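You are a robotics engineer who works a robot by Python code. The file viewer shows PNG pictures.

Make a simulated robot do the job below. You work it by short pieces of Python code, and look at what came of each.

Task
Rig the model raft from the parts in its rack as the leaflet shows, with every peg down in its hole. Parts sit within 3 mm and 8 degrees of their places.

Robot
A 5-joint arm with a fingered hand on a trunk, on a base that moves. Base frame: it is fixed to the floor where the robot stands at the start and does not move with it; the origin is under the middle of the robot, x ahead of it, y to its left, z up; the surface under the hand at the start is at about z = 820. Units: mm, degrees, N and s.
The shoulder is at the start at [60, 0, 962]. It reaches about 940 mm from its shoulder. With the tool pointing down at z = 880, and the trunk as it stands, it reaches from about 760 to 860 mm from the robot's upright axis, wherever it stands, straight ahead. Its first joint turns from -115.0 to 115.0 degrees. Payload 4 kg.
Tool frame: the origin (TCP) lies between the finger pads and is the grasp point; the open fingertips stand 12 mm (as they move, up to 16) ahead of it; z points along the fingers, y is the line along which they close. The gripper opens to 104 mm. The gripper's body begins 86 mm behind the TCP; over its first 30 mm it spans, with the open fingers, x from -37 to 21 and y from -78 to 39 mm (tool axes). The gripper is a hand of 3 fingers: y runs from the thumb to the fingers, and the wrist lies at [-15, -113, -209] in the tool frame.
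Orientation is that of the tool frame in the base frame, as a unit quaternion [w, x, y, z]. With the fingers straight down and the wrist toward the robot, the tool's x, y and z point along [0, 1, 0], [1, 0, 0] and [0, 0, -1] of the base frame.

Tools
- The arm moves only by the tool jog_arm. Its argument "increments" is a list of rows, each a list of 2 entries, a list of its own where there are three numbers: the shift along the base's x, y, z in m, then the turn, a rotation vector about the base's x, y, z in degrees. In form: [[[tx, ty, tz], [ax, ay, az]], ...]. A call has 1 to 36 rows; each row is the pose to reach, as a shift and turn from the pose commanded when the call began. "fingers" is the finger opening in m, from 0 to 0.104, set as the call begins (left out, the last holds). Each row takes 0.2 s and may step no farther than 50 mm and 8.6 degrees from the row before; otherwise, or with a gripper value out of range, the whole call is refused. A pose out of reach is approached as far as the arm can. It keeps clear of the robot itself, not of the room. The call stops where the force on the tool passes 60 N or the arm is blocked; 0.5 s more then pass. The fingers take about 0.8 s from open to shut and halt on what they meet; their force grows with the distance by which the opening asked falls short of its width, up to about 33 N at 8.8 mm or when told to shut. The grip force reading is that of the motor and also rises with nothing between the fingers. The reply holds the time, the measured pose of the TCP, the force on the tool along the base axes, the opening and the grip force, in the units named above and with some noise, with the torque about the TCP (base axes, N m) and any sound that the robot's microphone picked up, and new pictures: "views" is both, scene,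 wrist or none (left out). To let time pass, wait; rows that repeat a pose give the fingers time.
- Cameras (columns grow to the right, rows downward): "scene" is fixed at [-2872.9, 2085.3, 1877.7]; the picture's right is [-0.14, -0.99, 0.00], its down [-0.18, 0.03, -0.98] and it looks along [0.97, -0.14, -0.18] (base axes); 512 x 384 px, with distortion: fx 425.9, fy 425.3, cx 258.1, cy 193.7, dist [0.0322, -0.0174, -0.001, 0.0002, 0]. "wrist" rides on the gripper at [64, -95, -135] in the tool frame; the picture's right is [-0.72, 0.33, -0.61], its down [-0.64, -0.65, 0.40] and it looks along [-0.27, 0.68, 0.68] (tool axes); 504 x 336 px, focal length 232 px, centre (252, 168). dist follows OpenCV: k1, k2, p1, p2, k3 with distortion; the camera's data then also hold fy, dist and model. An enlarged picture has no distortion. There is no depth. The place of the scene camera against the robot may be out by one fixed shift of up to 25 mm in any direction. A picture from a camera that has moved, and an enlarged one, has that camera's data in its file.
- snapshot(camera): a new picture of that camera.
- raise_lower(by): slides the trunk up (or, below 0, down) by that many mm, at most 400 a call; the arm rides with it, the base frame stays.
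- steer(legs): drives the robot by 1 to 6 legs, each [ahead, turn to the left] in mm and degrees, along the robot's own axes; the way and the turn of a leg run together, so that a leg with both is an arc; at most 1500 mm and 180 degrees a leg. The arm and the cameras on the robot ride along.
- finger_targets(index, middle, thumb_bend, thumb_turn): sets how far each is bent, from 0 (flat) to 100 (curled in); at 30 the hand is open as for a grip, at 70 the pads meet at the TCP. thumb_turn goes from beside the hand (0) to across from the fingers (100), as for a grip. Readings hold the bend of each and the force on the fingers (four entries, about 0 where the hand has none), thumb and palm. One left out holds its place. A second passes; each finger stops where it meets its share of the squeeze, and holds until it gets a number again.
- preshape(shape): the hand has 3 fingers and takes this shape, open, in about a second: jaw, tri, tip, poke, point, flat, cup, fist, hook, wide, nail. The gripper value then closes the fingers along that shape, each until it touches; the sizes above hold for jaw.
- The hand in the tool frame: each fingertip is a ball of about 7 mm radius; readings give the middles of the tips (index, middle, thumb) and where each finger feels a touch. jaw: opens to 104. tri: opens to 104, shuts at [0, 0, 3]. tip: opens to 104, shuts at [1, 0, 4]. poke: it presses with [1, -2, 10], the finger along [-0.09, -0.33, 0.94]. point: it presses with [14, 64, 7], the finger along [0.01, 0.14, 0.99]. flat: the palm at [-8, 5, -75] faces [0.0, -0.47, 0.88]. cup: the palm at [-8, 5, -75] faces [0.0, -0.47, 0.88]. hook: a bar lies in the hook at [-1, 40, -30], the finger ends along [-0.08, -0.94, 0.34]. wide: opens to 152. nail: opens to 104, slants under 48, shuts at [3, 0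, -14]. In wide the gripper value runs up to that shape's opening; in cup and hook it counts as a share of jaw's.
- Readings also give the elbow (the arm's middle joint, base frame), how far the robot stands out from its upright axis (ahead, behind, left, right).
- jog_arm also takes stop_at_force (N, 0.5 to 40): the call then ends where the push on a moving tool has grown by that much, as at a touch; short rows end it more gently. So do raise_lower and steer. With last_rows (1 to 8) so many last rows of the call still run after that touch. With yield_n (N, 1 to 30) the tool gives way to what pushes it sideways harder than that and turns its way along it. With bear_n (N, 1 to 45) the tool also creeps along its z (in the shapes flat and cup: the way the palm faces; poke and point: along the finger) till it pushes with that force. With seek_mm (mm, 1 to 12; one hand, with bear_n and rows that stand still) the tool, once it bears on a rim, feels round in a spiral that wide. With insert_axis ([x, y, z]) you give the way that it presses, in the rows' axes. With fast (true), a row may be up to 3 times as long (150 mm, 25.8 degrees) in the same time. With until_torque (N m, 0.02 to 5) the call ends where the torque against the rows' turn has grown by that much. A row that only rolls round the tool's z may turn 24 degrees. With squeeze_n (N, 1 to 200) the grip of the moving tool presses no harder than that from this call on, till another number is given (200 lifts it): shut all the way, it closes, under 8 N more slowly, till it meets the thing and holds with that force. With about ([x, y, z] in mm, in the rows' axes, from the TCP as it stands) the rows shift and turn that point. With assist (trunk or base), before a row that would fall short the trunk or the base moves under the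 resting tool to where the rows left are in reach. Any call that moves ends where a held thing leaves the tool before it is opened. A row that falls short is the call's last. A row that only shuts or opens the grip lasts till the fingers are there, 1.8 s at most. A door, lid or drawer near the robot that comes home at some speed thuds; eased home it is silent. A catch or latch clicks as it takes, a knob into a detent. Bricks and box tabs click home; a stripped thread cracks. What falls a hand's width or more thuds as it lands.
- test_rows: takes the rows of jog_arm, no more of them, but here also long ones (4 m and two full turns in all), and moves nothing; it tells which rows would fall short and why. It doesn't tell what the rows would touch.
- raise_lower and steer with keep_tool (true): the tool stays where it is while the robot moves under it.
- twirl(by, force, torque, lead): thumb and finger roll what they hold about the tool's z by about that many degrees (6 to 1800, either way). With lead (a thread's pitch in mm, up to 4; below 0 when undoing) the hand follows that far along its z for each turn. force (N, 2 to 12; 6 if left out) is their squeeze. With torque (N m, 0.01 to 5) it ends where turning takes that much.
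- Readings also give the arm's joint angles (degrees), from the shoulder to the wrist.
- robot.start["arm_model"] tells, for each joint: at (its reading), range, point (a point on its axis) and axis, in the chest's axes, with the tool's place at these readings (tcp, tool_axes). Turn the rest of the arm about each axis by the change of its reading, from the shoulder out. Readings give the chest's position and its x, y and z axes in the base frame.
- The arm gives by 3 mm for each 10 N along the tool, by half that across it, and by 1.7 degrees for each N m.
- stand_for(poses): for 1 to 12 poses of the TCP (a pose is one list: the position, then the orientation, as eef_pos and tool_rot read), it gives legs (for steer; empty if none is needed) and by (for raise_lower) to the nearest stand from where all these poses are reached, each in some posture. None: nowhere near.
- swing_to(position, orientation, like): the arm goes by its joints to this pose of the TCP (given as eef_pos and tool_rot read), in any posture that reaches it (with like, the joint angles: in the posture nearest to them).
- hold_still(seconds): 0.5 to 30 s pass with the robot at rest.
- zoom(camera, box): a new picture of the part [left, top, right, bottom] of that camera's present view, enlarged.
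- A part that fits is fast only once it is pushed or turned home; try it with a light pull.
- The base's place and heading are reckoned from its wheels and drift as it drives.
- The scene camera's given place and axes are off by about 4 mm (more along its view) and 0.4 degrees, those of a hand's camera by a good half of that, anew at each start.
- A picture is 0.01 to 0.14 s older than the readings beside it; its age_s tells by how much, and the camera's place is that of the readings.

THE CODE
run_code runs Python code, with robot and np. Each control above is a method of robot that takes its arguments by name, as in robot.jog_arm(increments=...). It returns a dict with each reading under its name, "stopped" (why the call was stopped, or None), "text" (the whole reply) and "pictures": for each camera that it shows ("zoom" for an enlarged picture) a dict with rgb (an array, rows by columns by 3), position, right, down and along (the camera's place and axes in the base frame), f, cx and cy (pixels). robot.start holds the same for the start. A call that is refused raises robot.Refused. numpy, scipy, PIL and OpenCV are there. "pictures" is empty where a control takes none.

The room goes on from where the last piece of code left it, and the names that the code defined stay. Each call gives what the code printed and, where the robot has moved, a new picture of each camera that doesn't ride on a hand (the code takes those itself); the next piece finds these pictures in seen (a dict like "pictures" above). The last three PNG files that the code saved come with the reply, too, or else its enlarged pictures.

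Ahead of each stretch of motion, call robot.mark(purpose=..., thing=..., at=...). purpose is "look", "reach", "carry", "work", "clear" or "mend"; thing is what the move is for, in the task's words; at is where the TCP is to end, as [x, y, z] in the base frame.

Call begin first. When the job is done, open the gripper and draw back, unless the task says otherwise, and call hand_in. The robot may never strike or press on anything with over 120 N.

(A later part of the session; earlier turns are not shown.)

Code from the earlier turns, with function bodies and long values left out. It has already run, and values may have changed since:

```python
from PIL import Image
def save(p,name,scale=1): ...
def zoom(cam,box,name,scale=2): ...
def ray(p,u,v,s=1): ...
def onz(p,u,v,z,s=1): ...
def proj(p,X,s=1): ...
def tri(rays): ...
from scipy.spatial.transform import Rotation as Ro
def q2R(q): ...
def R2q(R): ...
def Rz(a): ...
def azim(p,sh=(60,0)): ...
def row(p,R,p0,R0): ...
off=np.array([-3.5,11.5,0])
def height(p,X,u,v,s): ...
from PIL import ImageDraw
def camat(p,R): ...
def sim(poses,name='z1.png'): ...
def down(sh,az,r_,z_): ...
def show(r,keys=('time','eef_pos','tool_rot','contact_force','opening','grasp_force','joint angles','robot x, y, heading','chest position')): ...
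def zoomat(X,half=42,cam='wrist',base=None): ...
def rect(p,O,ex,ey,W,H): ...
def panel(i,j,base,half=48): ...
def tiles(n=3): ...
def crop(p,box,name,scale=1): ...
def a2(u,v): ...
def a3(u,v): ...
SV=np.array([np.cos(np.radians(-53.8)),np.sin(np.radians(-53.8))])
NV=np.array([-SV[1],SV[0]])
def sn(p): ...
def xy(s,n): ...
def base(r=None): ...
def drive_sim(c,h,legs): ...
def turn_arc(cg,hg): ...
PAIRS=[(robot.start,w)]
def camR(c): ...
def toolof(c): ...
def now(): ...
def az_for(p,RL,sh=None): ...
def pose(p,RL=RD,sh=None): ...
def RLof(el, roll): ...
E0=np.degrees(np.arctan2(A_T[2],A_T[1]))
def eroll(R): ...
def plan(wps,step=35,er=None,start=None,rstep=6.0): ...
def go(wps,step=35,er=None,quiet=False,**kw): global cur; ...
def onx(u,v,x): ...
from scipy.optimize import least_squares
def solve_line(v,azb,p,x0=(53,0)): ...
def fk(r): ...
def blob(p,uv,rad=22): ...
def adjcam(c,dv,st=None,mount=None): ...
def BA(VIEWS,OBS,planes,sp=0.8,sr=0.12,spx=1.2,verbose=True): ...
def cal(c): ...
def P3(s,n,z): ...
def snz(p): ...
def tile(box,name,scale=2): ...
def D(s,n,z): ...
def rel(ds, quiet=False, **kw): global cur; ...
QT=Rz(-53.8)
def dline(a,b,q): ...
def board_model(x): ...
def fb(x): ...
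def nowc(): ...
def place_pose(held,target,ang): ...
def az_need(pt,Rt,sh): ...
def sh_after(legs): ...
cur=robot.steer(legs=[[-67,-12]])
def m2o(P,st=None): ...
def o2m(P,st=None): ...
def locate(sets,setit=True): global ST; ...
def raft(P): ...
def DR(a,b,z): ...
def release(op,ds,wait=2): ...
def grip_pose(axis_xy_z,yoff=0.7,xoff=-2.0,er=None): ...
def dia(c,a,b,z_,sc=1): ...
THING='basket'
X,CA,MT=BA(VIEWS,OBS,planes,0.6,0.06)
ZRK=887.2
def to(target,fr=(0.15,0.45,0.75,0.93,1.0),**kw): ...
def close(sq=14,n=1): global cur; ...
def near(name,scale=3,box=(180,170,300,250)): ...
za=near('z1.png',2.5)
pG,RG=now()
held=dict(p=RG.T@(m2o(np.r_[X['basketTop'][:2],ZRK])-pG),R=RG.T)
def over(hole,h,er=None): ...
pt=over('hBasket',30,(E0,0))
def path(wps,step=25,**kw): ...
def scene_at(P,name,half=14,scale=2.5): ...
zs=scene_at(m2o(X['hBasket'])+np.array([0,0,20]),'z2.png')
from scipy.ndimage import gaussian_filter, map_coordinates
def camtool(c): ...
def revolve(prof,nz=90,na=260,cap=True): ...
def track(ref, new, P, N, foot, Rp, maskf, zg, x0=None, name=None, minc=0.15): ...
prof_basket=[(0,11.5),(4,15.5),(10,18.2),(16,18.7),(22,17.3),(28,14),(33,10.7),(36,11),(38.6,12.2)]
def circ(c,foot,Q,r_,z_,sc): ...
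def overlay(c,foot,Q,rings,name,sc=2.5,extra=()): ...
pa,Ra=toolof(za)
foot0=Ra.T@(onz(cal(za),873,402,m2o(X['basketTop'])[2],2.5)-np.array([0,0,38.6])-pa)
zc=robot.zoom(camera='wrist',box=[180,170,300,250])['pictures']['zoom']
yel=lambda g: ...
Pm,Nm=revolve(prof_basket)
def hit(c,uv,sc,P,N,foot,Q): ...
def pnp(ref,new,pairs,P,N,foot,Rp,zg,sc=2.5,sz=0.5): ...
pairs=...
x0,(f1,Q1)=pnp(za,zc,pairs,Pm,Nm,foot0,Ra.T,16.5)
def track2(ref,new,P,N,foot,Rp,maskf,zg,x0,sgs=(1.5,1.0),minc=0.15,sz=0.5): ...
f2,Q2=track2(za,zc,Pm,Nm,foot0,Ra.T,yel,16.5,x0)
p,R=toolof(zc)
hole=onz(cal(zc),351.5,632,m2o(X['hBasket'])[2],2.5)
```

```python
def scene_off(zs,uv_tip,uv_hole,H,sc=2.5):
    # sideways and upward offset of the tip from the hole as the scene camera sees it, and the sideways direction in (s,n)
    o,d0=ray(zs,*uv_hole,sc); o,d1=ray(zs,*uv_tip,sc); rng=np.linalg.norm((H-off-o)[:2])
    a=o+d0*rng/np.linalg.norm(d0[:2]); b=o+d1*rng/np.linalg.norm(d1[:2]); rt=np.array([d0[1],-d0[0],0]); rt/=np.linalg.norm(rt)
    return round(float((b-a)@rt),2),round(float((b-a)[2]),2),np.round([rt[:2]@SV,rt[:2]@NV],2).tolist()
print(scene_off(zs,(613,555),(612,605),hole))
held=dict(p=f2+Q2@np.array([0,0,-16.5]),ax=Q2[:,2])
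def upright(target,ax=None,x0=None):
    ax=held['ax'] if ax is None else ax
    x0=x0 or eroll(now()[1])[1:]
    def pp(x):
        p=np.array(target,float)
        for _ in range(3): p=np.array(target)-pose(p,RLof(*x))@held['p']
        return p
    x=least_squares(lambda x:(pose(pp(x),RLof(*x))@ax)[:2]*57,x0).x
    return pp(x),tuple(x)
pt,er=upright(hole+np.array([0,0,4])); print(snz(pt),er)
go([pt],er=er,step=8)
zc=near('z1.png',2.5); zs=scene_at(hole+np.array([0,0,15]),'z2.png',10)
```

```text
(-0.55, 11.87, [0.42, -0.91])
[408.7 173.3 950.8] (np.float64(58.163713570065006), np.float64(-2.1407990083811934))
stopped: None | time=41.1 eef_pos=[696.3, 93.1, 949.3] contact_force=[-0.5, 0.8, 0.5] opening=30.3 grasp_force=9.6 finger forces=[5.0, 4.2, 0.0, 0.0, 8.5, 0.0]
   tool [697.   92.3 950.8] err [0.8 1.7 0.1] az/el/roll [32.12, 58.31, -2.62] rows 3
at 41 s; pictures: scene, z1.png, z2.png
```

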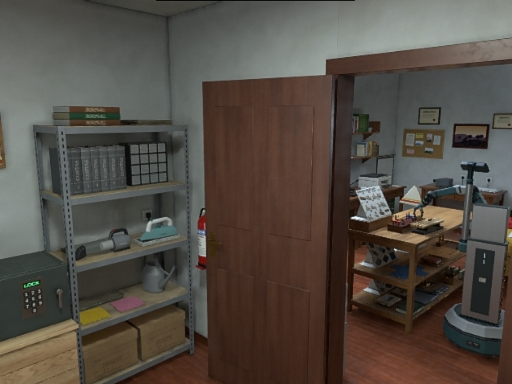

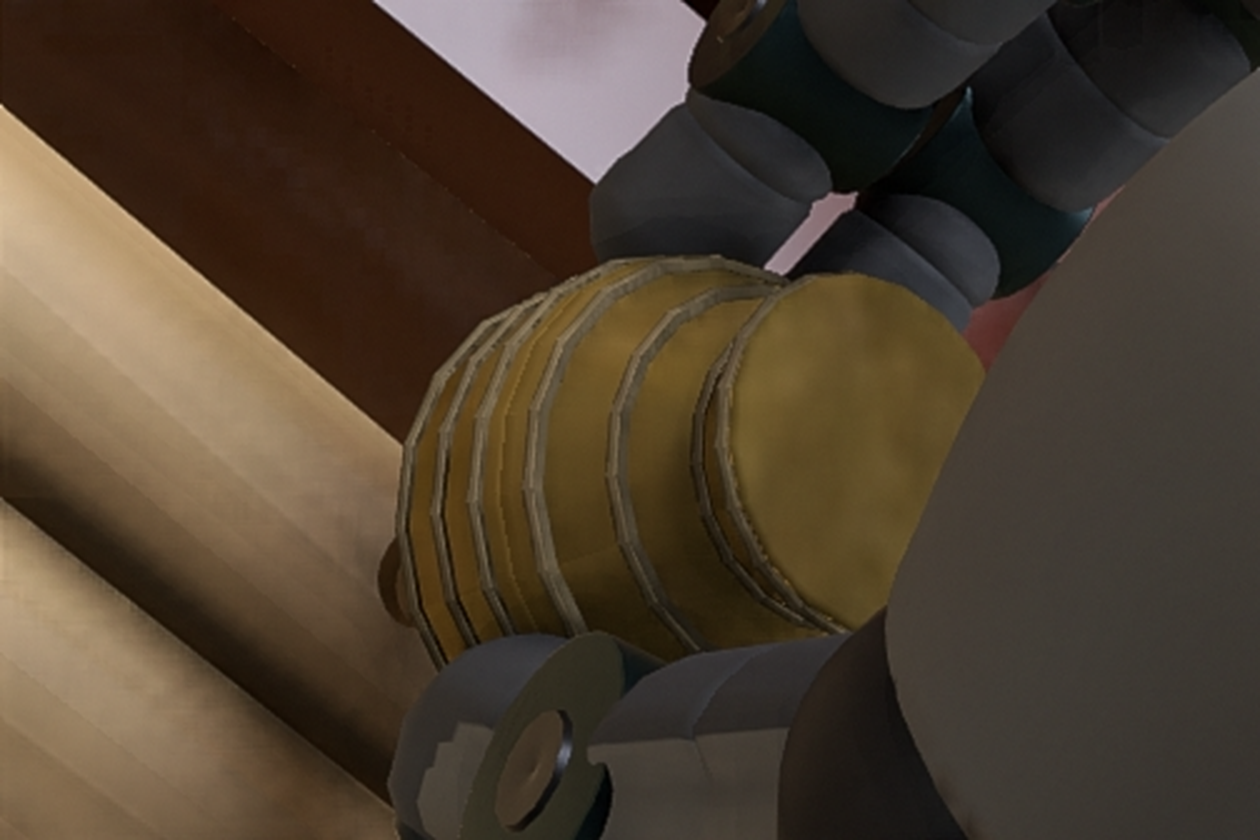

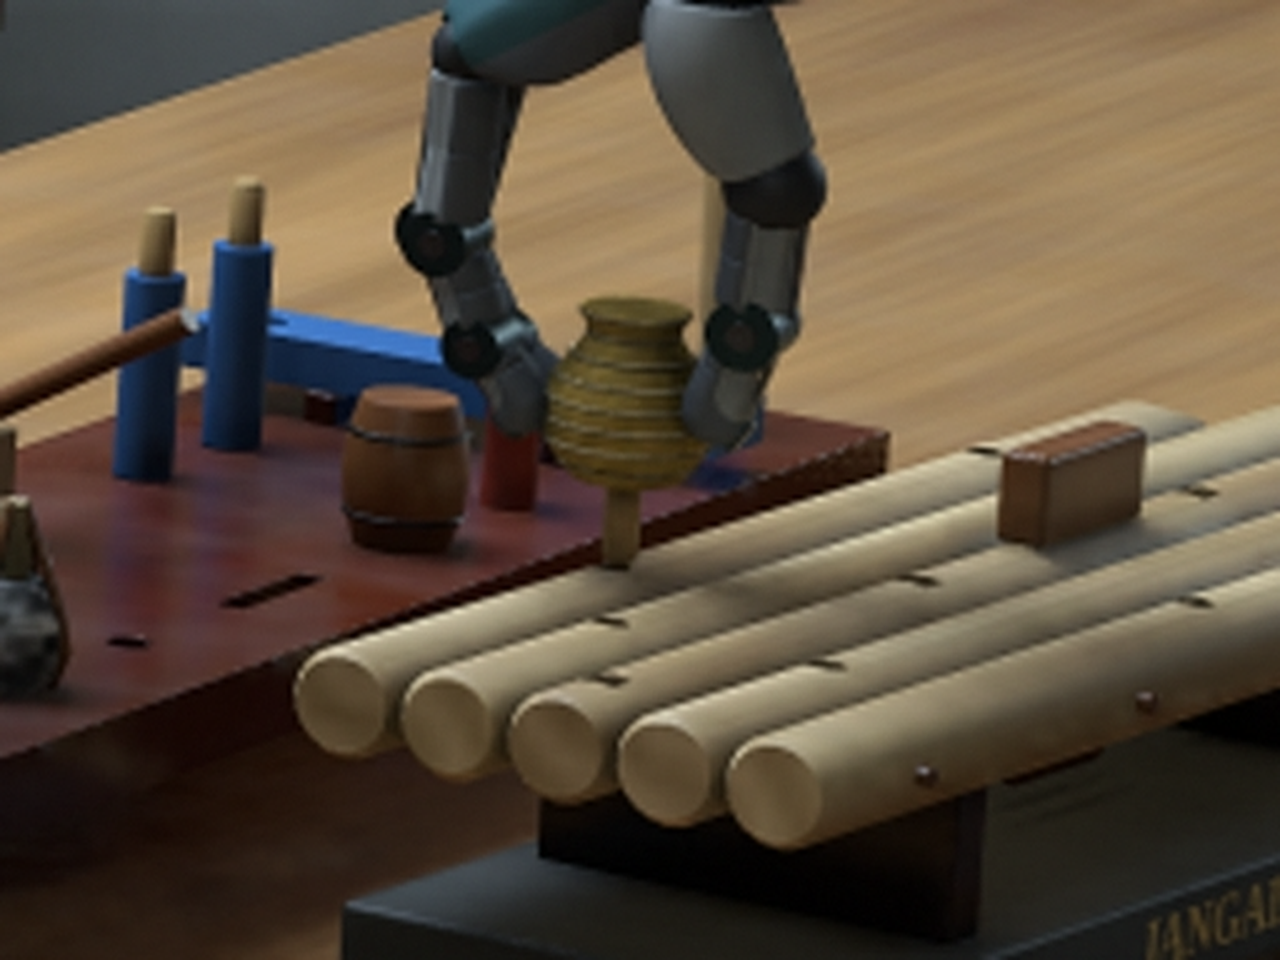

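```python
crop(zc,(130,190,200,270),'z1.png',10)
crop(zs,(215,185,285,240),'z2.png',14)
zd=m2o(X['hBasket'])[2]
h2=onz(cal(zc),420.5,581,zd,2.5); print('hole now',snz(h2)-snz(hole))
for dz in (0,1,2,3): print(dz,snz(onz(cal(zc),437,582,zd+dz,2.5))-snz(h2))
p,R=toolof(zc); print(snz(p+R@held['p'])-snz(h2))
print(scene_off(zs,(620,562),(611.5,566),hole))
for r_,c in PAIRS[-8:]:
    pt_,Rt=toolof(c); pf,Rf=fk(r_); print('eef-cam',np.array(r_['eef_pos'])-pt_,'fk-cam',pf-pt_)
```

```text
hole now [-1.   2.2  0. ]
0 [1.4 0.8 0. ]
1 [1.  0.3 1. ]
2 [ 0.5 -0.1  2. ]
3 [ 0.1 -0.5  3. ]
[ 0.2 -0.7  4.1]
(1.78, 1.12, [0.42, -0.91])
eef-cam [ 1.6  0.9 -0.8] fk-cam [0.2 0.3 1.4]
eef-cam [ 0.1  1.9 -1.4] fk-cam [ 0.4  0.7 -0.2]
eef-cam [-0.8  2.2 -0.3] fk-cam [-1.   1.9  0.4]
eef-cam [-0.2  0.3 -1.8] fk-cam [-1.   0.4  1.1]
eef-cam [ 1.3  0.1 -1.3] fk-cam [ 0.8  0.2 -0.6]
eef-cam [ 1.3  0.  -1.3] fk-cam [ 0.9  0.2 -0.9]
eef-cam [ 0.7  2.6 -1.4] fk-cam [-0.2  2.  -0.4]
eef-cam [-0.7  0.8 -1.5] fk-cam [-0.6  0.2  0.2]
at 41 s; pictures: z1.png, z2.png
```

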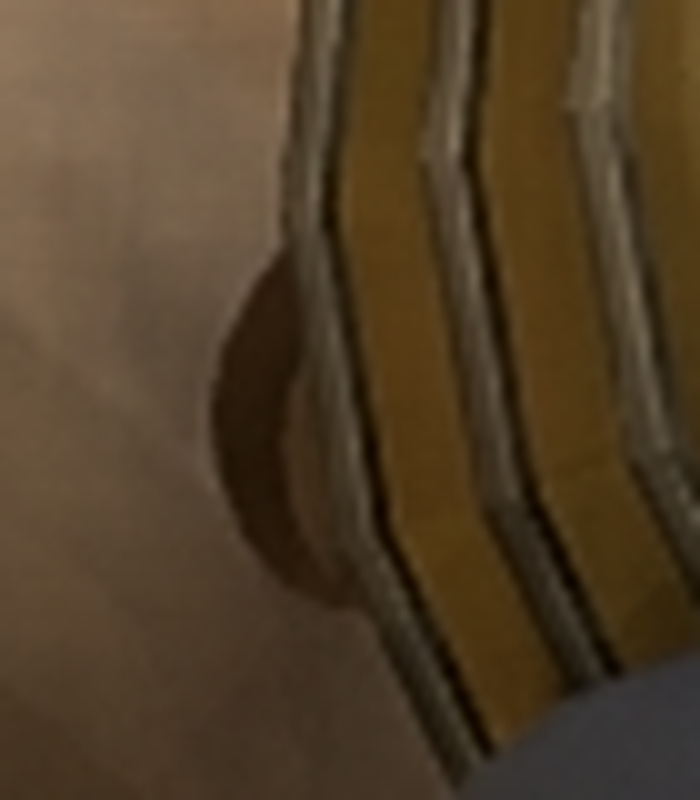

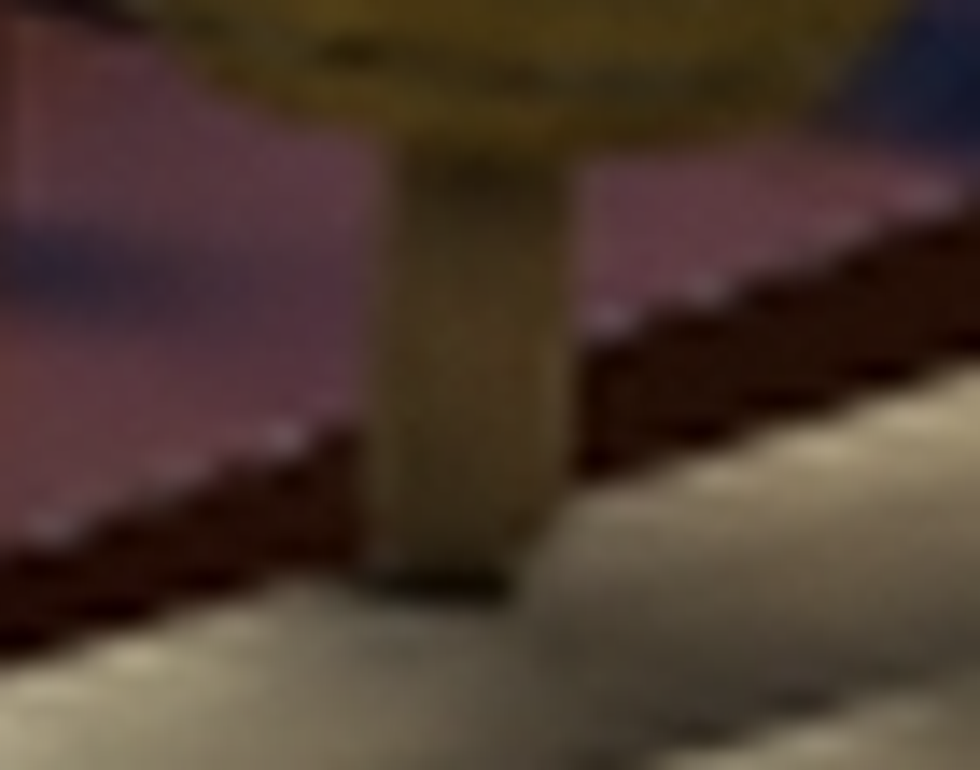

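```python
def insert(ds,dn,depth,f=4,steps=None):
    zs_=steps or [0.3,2,4,7]+list(np.arange(11,depth+0.1,3.5))
    if zs_[-1]<depth: zs_=list(zs_)+[depth]
    return rel([D(ds,dn,-z_) for z_ in zs_],stop_at_force=f)
insert(-1.1,0.7,24)
zc=near('z1.png',2); zs=scene_at(hole+np.array([0,0,15]),'z2.png',14,2)
```

```text
stopped: stopped in row 9: the force on the tool changed by as much as was asked; the commanded pose now lies on the row's line, as far along as the tool got | time=43.6 contact_force=[1.8, -1.2, 1.4] opening=29.9 grasp_force=13.2 finger forces=[6.6, 5.1, 0.0, 0.0, 10.8, 0.0]
   tool snz [407.1 176.1 928.7] moved [ -0.7   1.1 -22.2] az/el/roll [32.68, 58.06, -2.06]
at 44 s; pictures: scene, z1.png, z2.png
```

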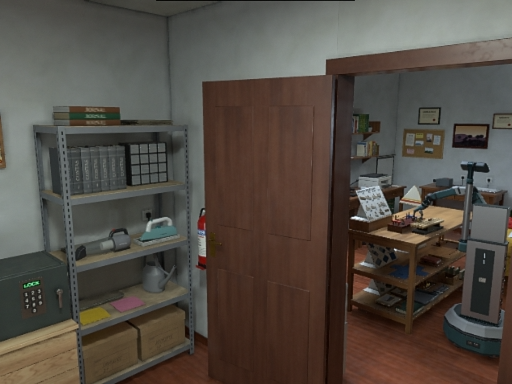

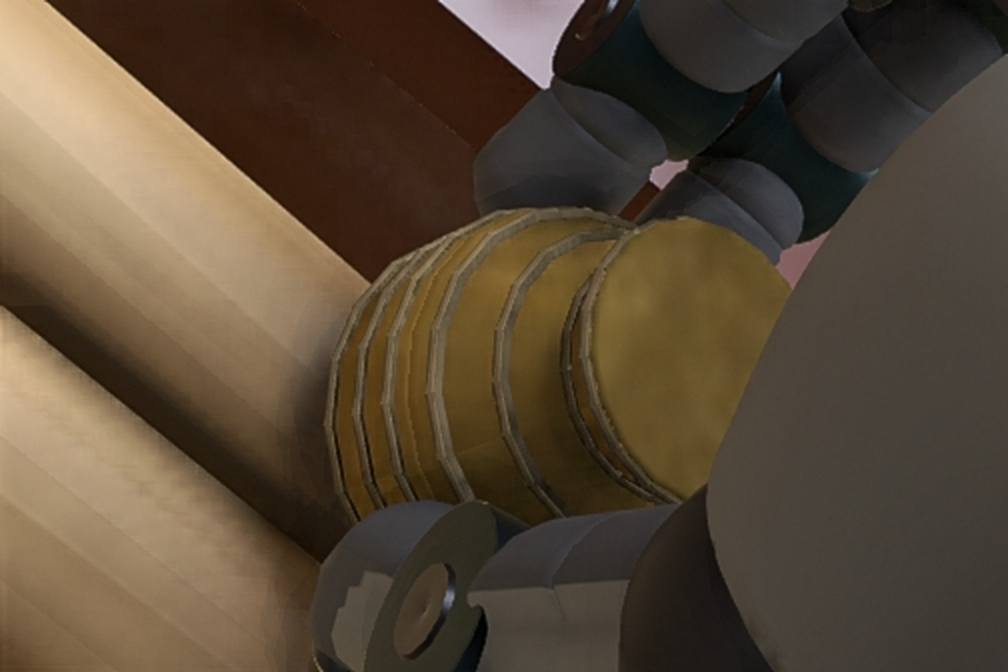

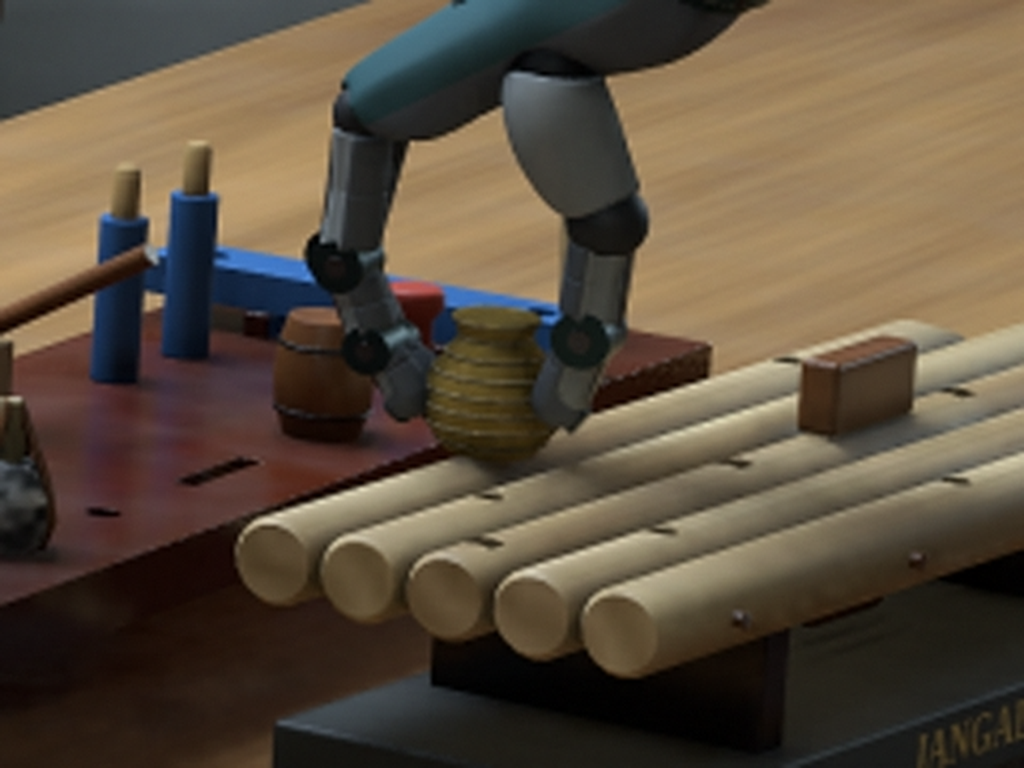

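```python
release(0.052,[D(0,0,8),D(0,0,22),D(3,3,36)])
THING='barrel'
pg=grip_pose(m2o(np.r_[X['barrelTop'][:2],ZRK+17]),-1.0,-3.0)
robot.mark(purpose='reach',thing=THING,at=[float(x) for x in pg])
go([P3(460,215,968),pg+D(0,0,32)],er=(E0,0),step=28,fingers=0.044)
za=near('z1.png',2.5)
```

```text
stopped: None | time=45.9 contact_force=[0.3, 0.1, -0.5] opening=50.8 grasp_force=0.0 finger forces=[0.0, 0.1, 0.0, 0.1, 0.0, 0.0]
   tool snz [408.7 179.2 966. ] moved [ 1.6  3.1 37.3] az/el/roll [32.28, 58.21, -2.43]
stopped: None | time=47.9 eef_pos=[812.9, 81.7, 937.6] contact_force=[-0.1, -0.8, -0.6] opening=43.8 grasp_force=0.1 finger forces=[0.0, 0.1, 0.1, 0.0, 0.0, 0.0]
   tool [813.5  80.7 937.6] err [ 0.3 -0.3 -2.4] az/el/roll [26.31, 53.03, -0.17] rows 7
at 48 s; pictures: scene, z1.png
```

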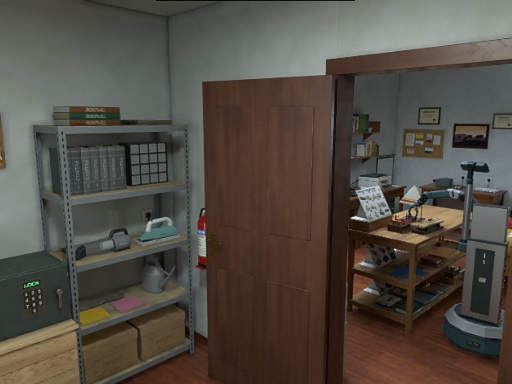

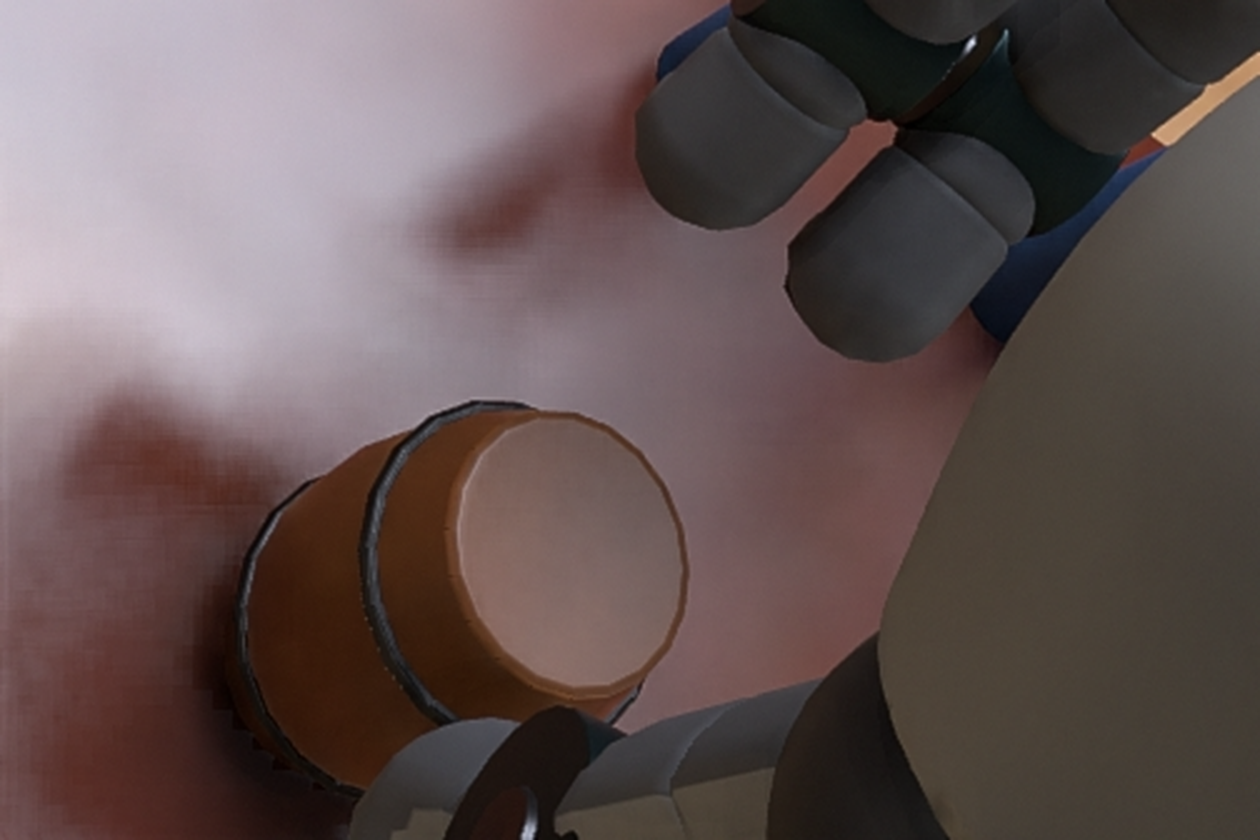

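```python
top=onz(cal(za),571,552,m2o(X['barrelTop'])[2],2.5); print(snz(top)-snz(m2o(X['barrelTop'])))
ax_=(top+m2o(X['barrelTop']))/2
pg=grip_pose(np.r_[ax_[:2],ZRK+17.2],-1.0,-3.0)
to(pg,fr=(0.2,0.55,0.87,1.0))
za=near('z1.png',2.5)
close(14)
zb=near('z2.png',2.5)
```

```text
[-0.1 -1.   0. ]
stopped: None | time=49.0 contact_force=[0.5, 0.1, 0.0] opening=43.8 grasp_force=0.1 finger forces=[0.1, 0.0, 0.0, 0.0, 0.0, 0.1]
   tool snz [484.6 261.6 909.4] moved [ -1.3  -0.5 -28.1] az/el/roll [26.52, 53.06, -0.06]
stopped: None | time=50.5 contact_force=[-0.7, 0.1, 1.2] mean force=[0.02, -0.11, 0.12] opening=22.4 grasp_force=9.8 finger forces=[3.3, 3.5, 0.0, 0.0, 6.3, 0.0]
   tool snz [484.6 261.3 909.8] moved [-0.  -0.2  0.4] az/el/roll [26.52, 53.07, -0.06]
   tips [[6.6, 15.8, 3.2], [-10.9, 19.2, 4.0], [1.8, -18.2, 2.3]] [63.0, 61.0, 61.0, 100.0] [[3.4, 12.6, 4.2], [-10.1, 12.9, 3.7], [-0.5, -12.0, 3.3]]
at 50 s; pictures: scene, z1.png, z2.png
```

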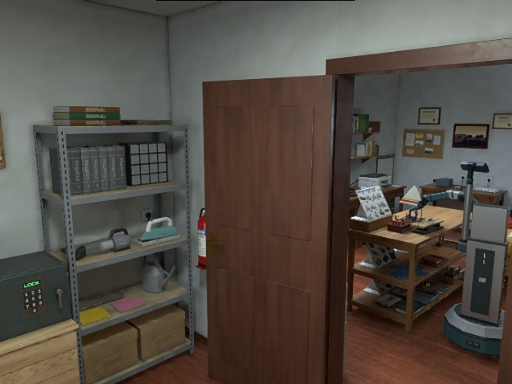

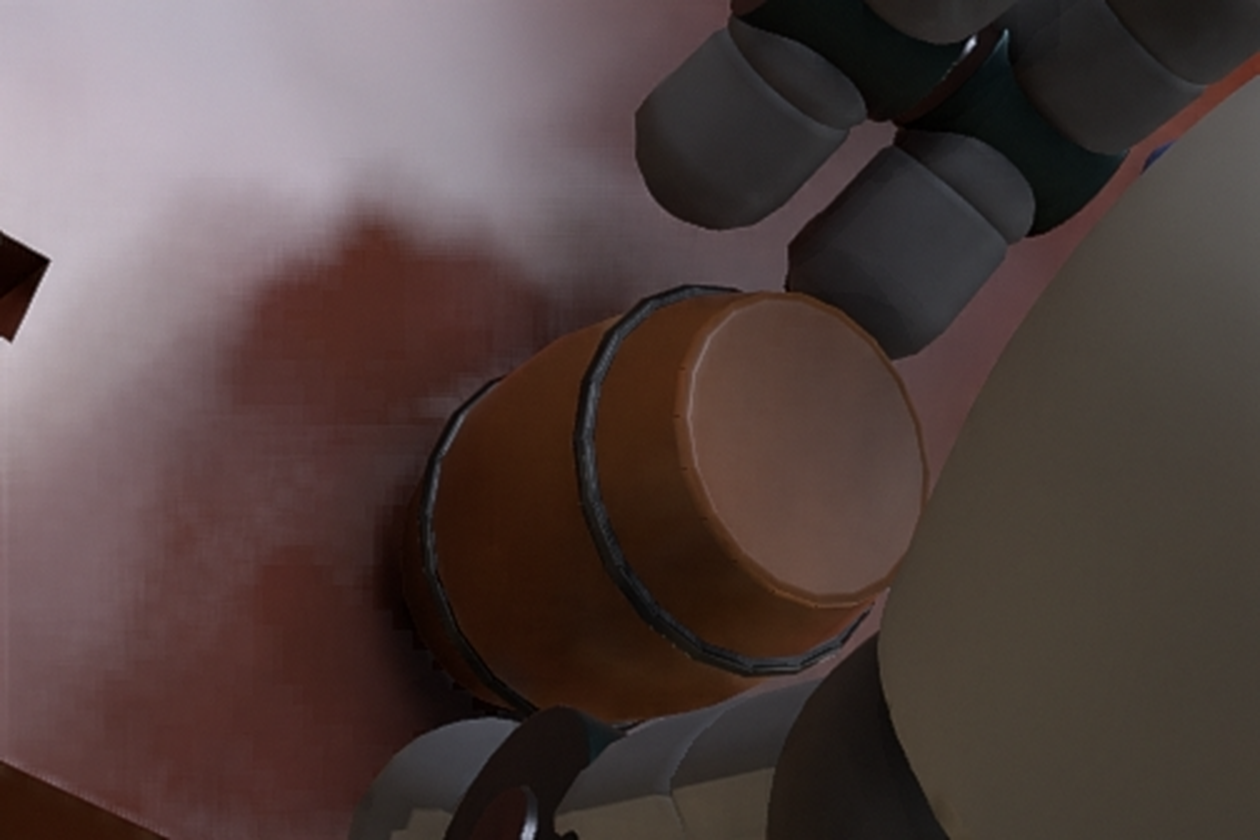

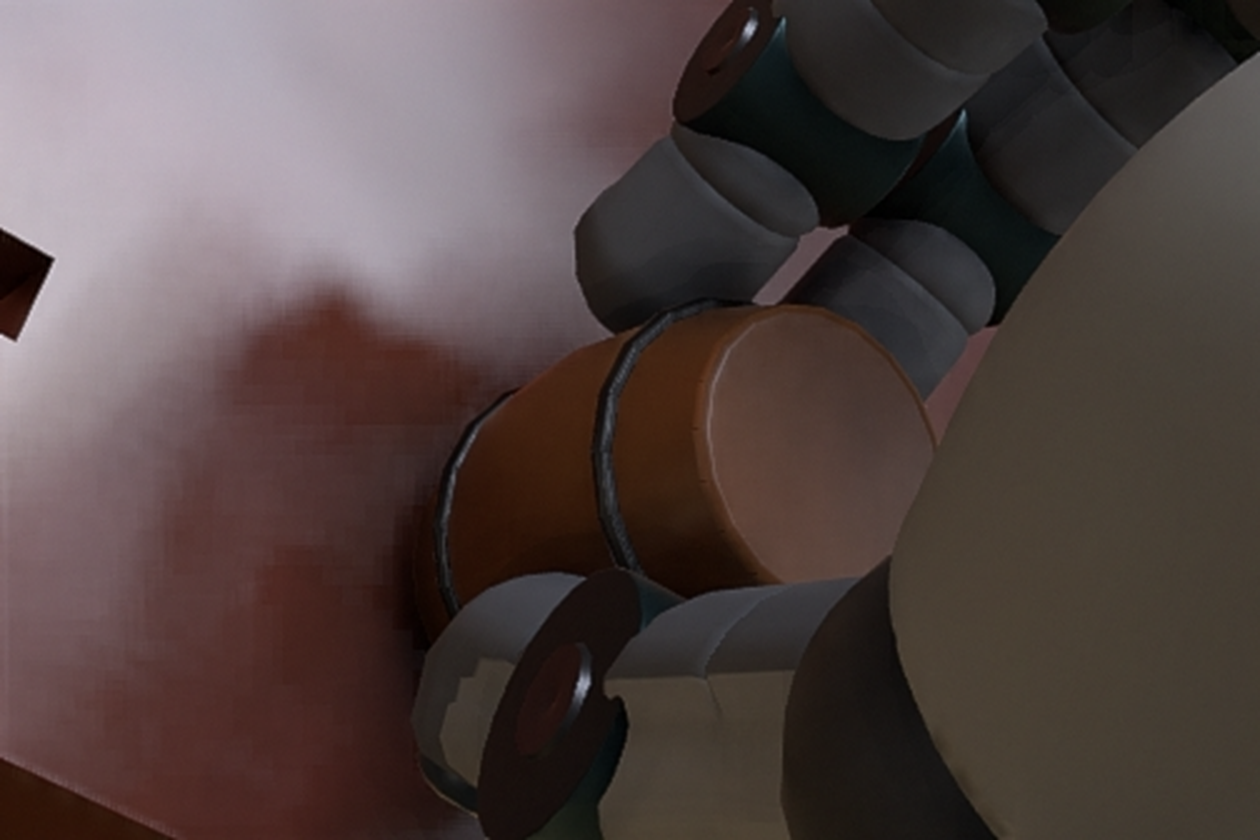

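```python
pa,Ra=toolof(za); foot0=Ra.T@(onz(cal(za),805,449,m2o(X['barrelTop'])[2],2.5)-np.array([0,0,34.5])-pa); print(foot0)
pG,RG=now(); held=dict(p=foot0+np.array([-1.2,0,0]),ax=np.array([0,0,-1.]))
pt=over('hBarrel',30,(E0,0))
robot.mark(purpose='carry',thing=THING,at=[float(x) for x in pt-np.array([0,0,30])])
path([pG+D(0,0,12),pG+D(0,0,28),pG+D(-3,-30,58),P3(476,130,974),pt],step=24)
print(cur['fingertips'])
zc=near('z1.png',2.5); zs=scene_at(m2o(X['hBarrel'])+np.array([0,0,15]),'z2.png')
```

```text
[-2.5 -2.1 22.2]
stopped: stopped in row 5: the held thing left the tool; the commanded pose is now the measured one | time=51.8 contact_force=[0.4, 0.9, 0.7] opening=4.2 grasp_force=0.2 finger forces=[0.1, 0.0, 0.0, 0.0, 0.1, 0.0]
   tool snz [485.4 256.5 947.1] moved [ 0.8 -4.8 37.3] az/el/roll [26.5, 53.06, -0.03]
[[6.2, 10.6, 3.8], [-11.2, 9.7, 3.7], [0.4, -9.4, 2.6]]
at 52 s; pictures: scene, z1.png, z2.png
```

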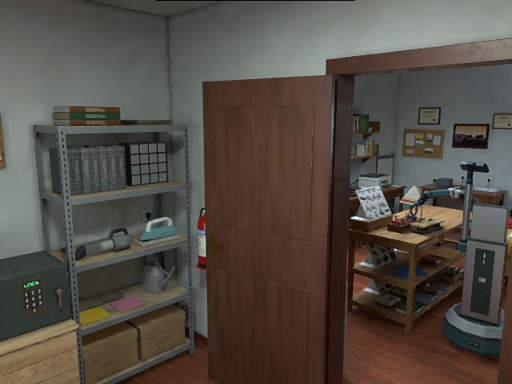

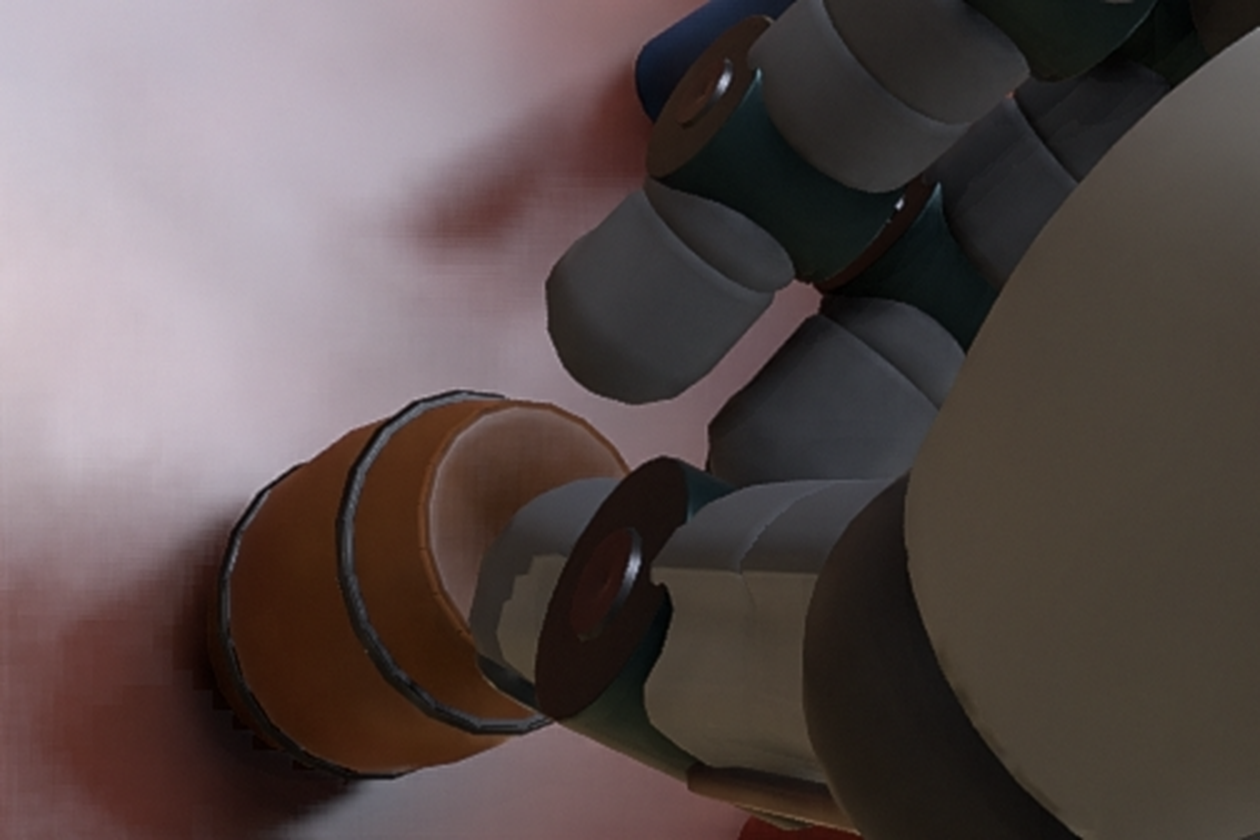

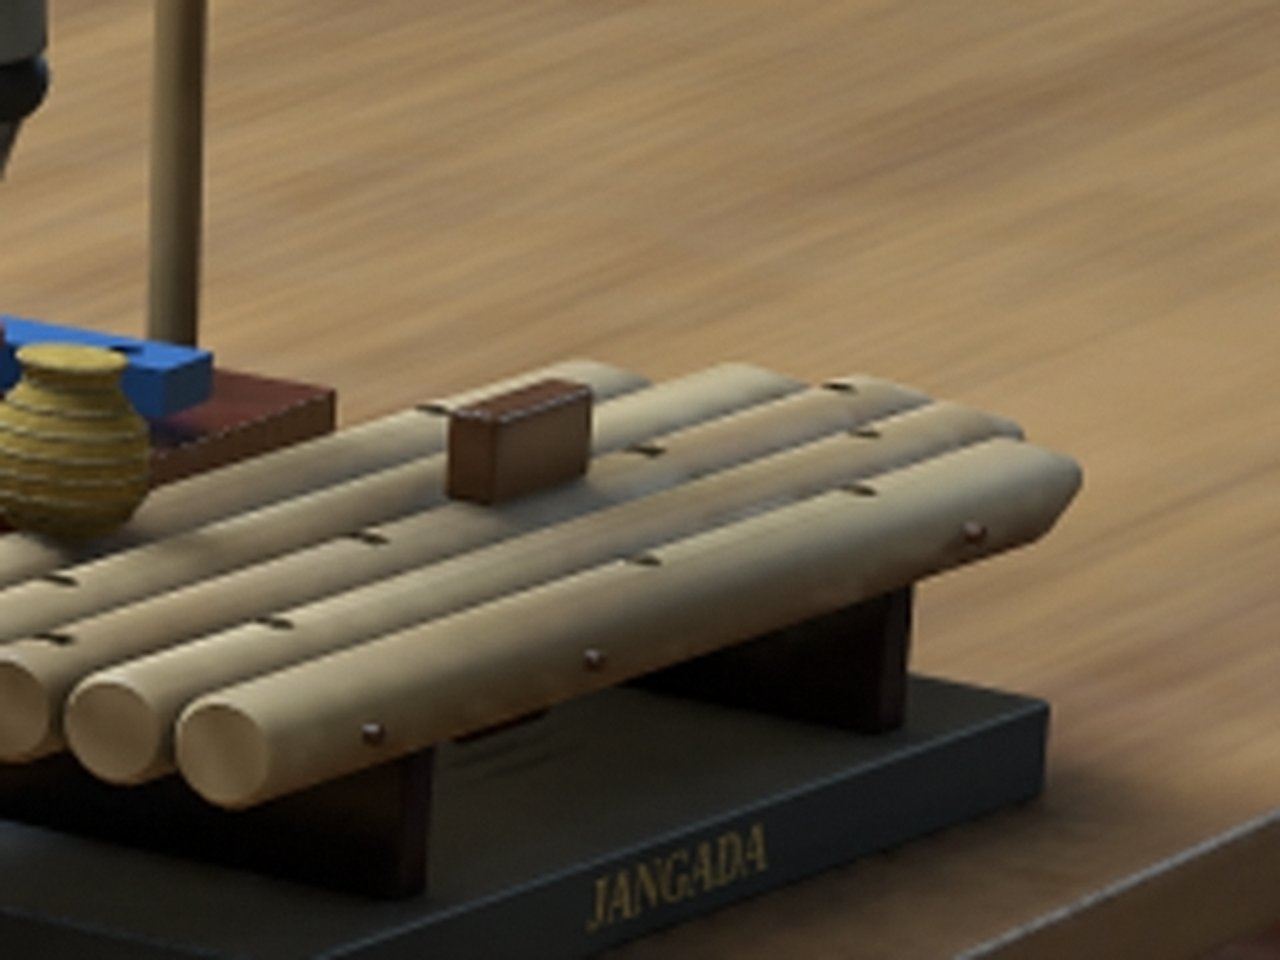

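```python
zs=scene_at(m2o(X['barrelTop'])-np.array([0,0,10]),'z3.png',14,2)
pg=grip_pose(np.r_[m2o(X['barrelTop'])[:2]+D(0,-1,0)[:2],ZRK+12.0],-0.7,-2.0)
robot.mark(purpose='mend',thing=THING,at=[float(x) for x in pg])
p,R=now(); d=pg-p
rel([np.r_[d[:2]*0.5,0],np.r_[d[:2],-2],np.r_[d[:2],-6],np.r_[d[:2],d[2]*0.4],np.r_[d[:2],d[2]*0.7],np.r_[d[:2],d[2]*0.92],d],fingers=0.044)
za=near('z1.png',2.5)
```

```text
stopped: None | time=53.7 contact_force=[0.0, 0.5, 0.3] opening=41.8 grasp_force=0.1 finger forces=[0.0, 0.1, 0.0, 0.1, 0.1, 0.0]
   tool snz [486.  260.4 902.9] moved [  0.6   3.8 -44.2] az/el/roll [26.48, 52.99, -0.05]
at 54 s; pictures: scene, z3.png, z1.png
```

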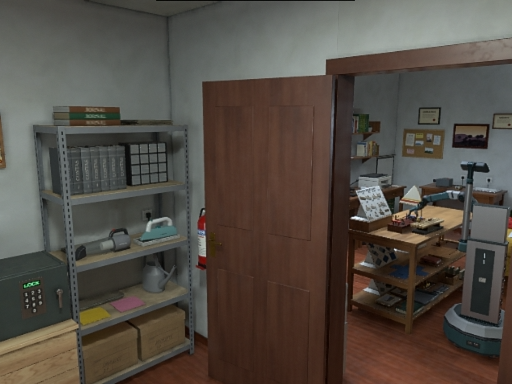

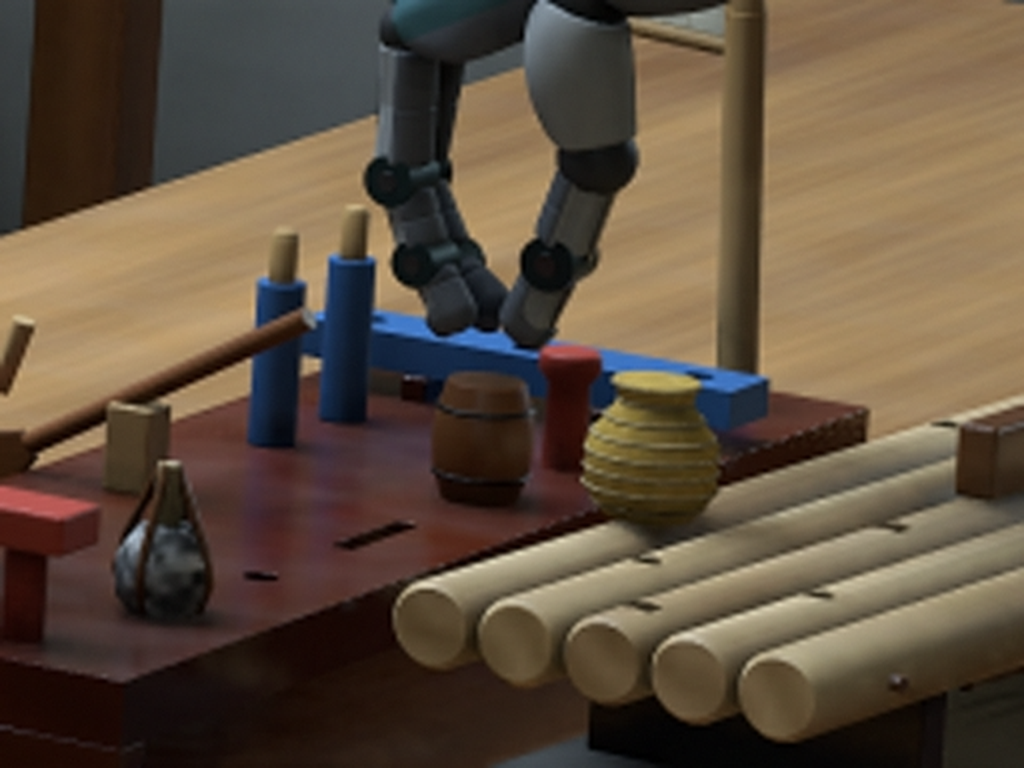

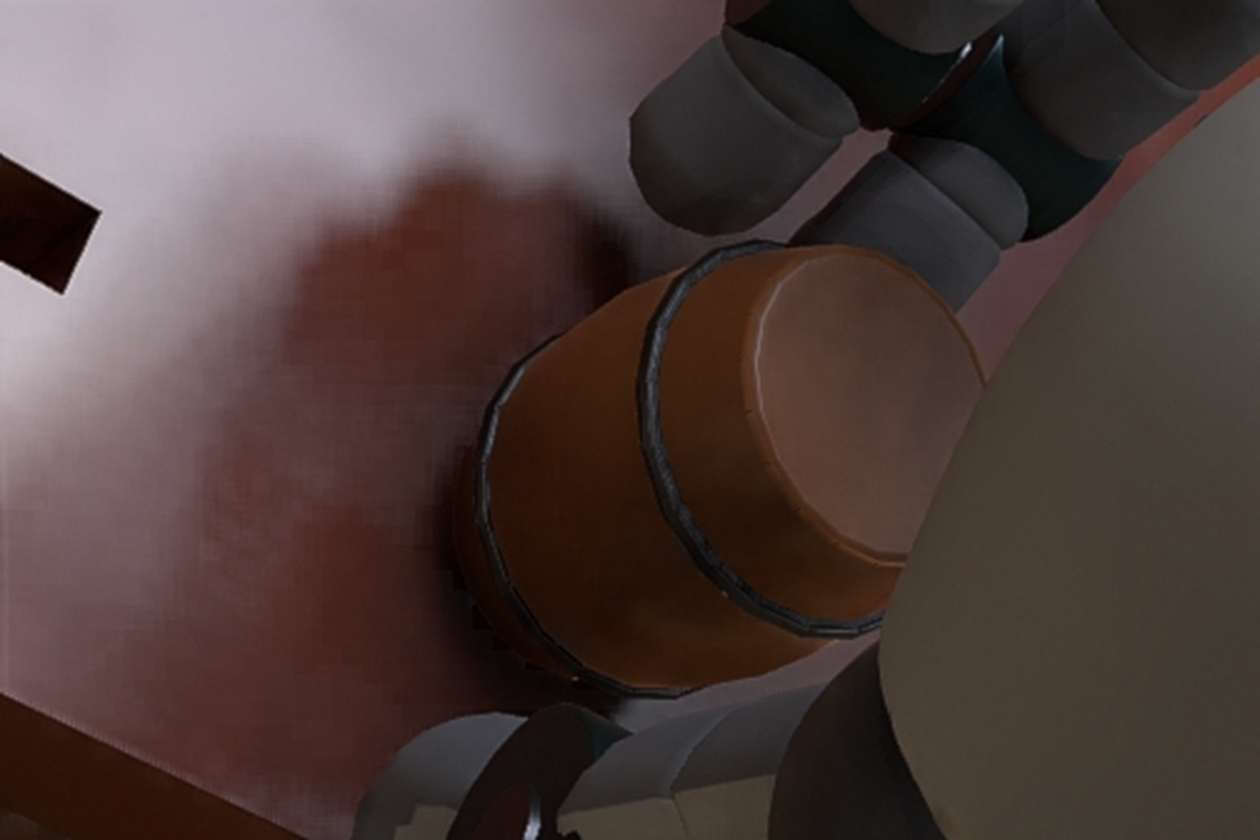

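```python
pa,Ra=toolof(za); foot0=Ra.T@(onz(cal(za),875,403,m2o(X['barrelTop'])[2],2.5)-np.array([0,0,34.5])-pa); print(foot0)
close(24,2)
zb=near('z1.png',2.5)
pG,RG=now()
robot.mark(purpose='carry',thing=THING,at=[float(x) for x in m2o(X['hBarrel'])+np.array([0,0,16])])
rel([D(0,0,z_) for z_ in (2,5,9,14,20,27)]); print(cur['fingertips'],cur.get('touch'))
zc=near('z2.png',2.5)
```

```text
[-2.6 -0.5 15.7]
stopped: None | time=55.2 contact_force=[0.3, -0.1, 0.2] mean force=[0.35, 0.27, -0.02] opening=18.5 grasp_force=24.2 finger forces=[14.9, 9.4, 0.0, 0.0, 21.2, 0.0]
   tool snz [486.1 260.5 902.7] moved [ 0.1  0.1 -0.2] az/el/roll [26.47, 53.0, -0.05]
   tips [[6.4, 13.6, 4.1], [-10.5, 15.9, 3.8], [1.4, -18.6, 1.9]] [64.0, 63.0, 61.0, 100.0] [[4.1, 10.3, 3.2], [-9.9, 11.7, 3.2], [0.7, -11.8, 1.1]]
stopped: stopped in row 5: the held thing left the tool; the commanded pose is now the measured one | time=56.6 contact_force=[2.5, 3.6, 1.5] opening=2.3 grasp_force=23.9 finger forces=[0.1, 0.0, 0.0, 0.0, 0.0, 0.0]
   tool snz [485.5 263.  913.4] moved [-0.6  2.6 10.7] az/el/roll [26.47, 52.87, -0.3]
[[6.2, -2.2, 0.9], [-10.7, 6.2, 3.2], [-2.3, 2.6, -3.2]] None
at 57 s; pictures: scene, z1.png, z2.png
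```

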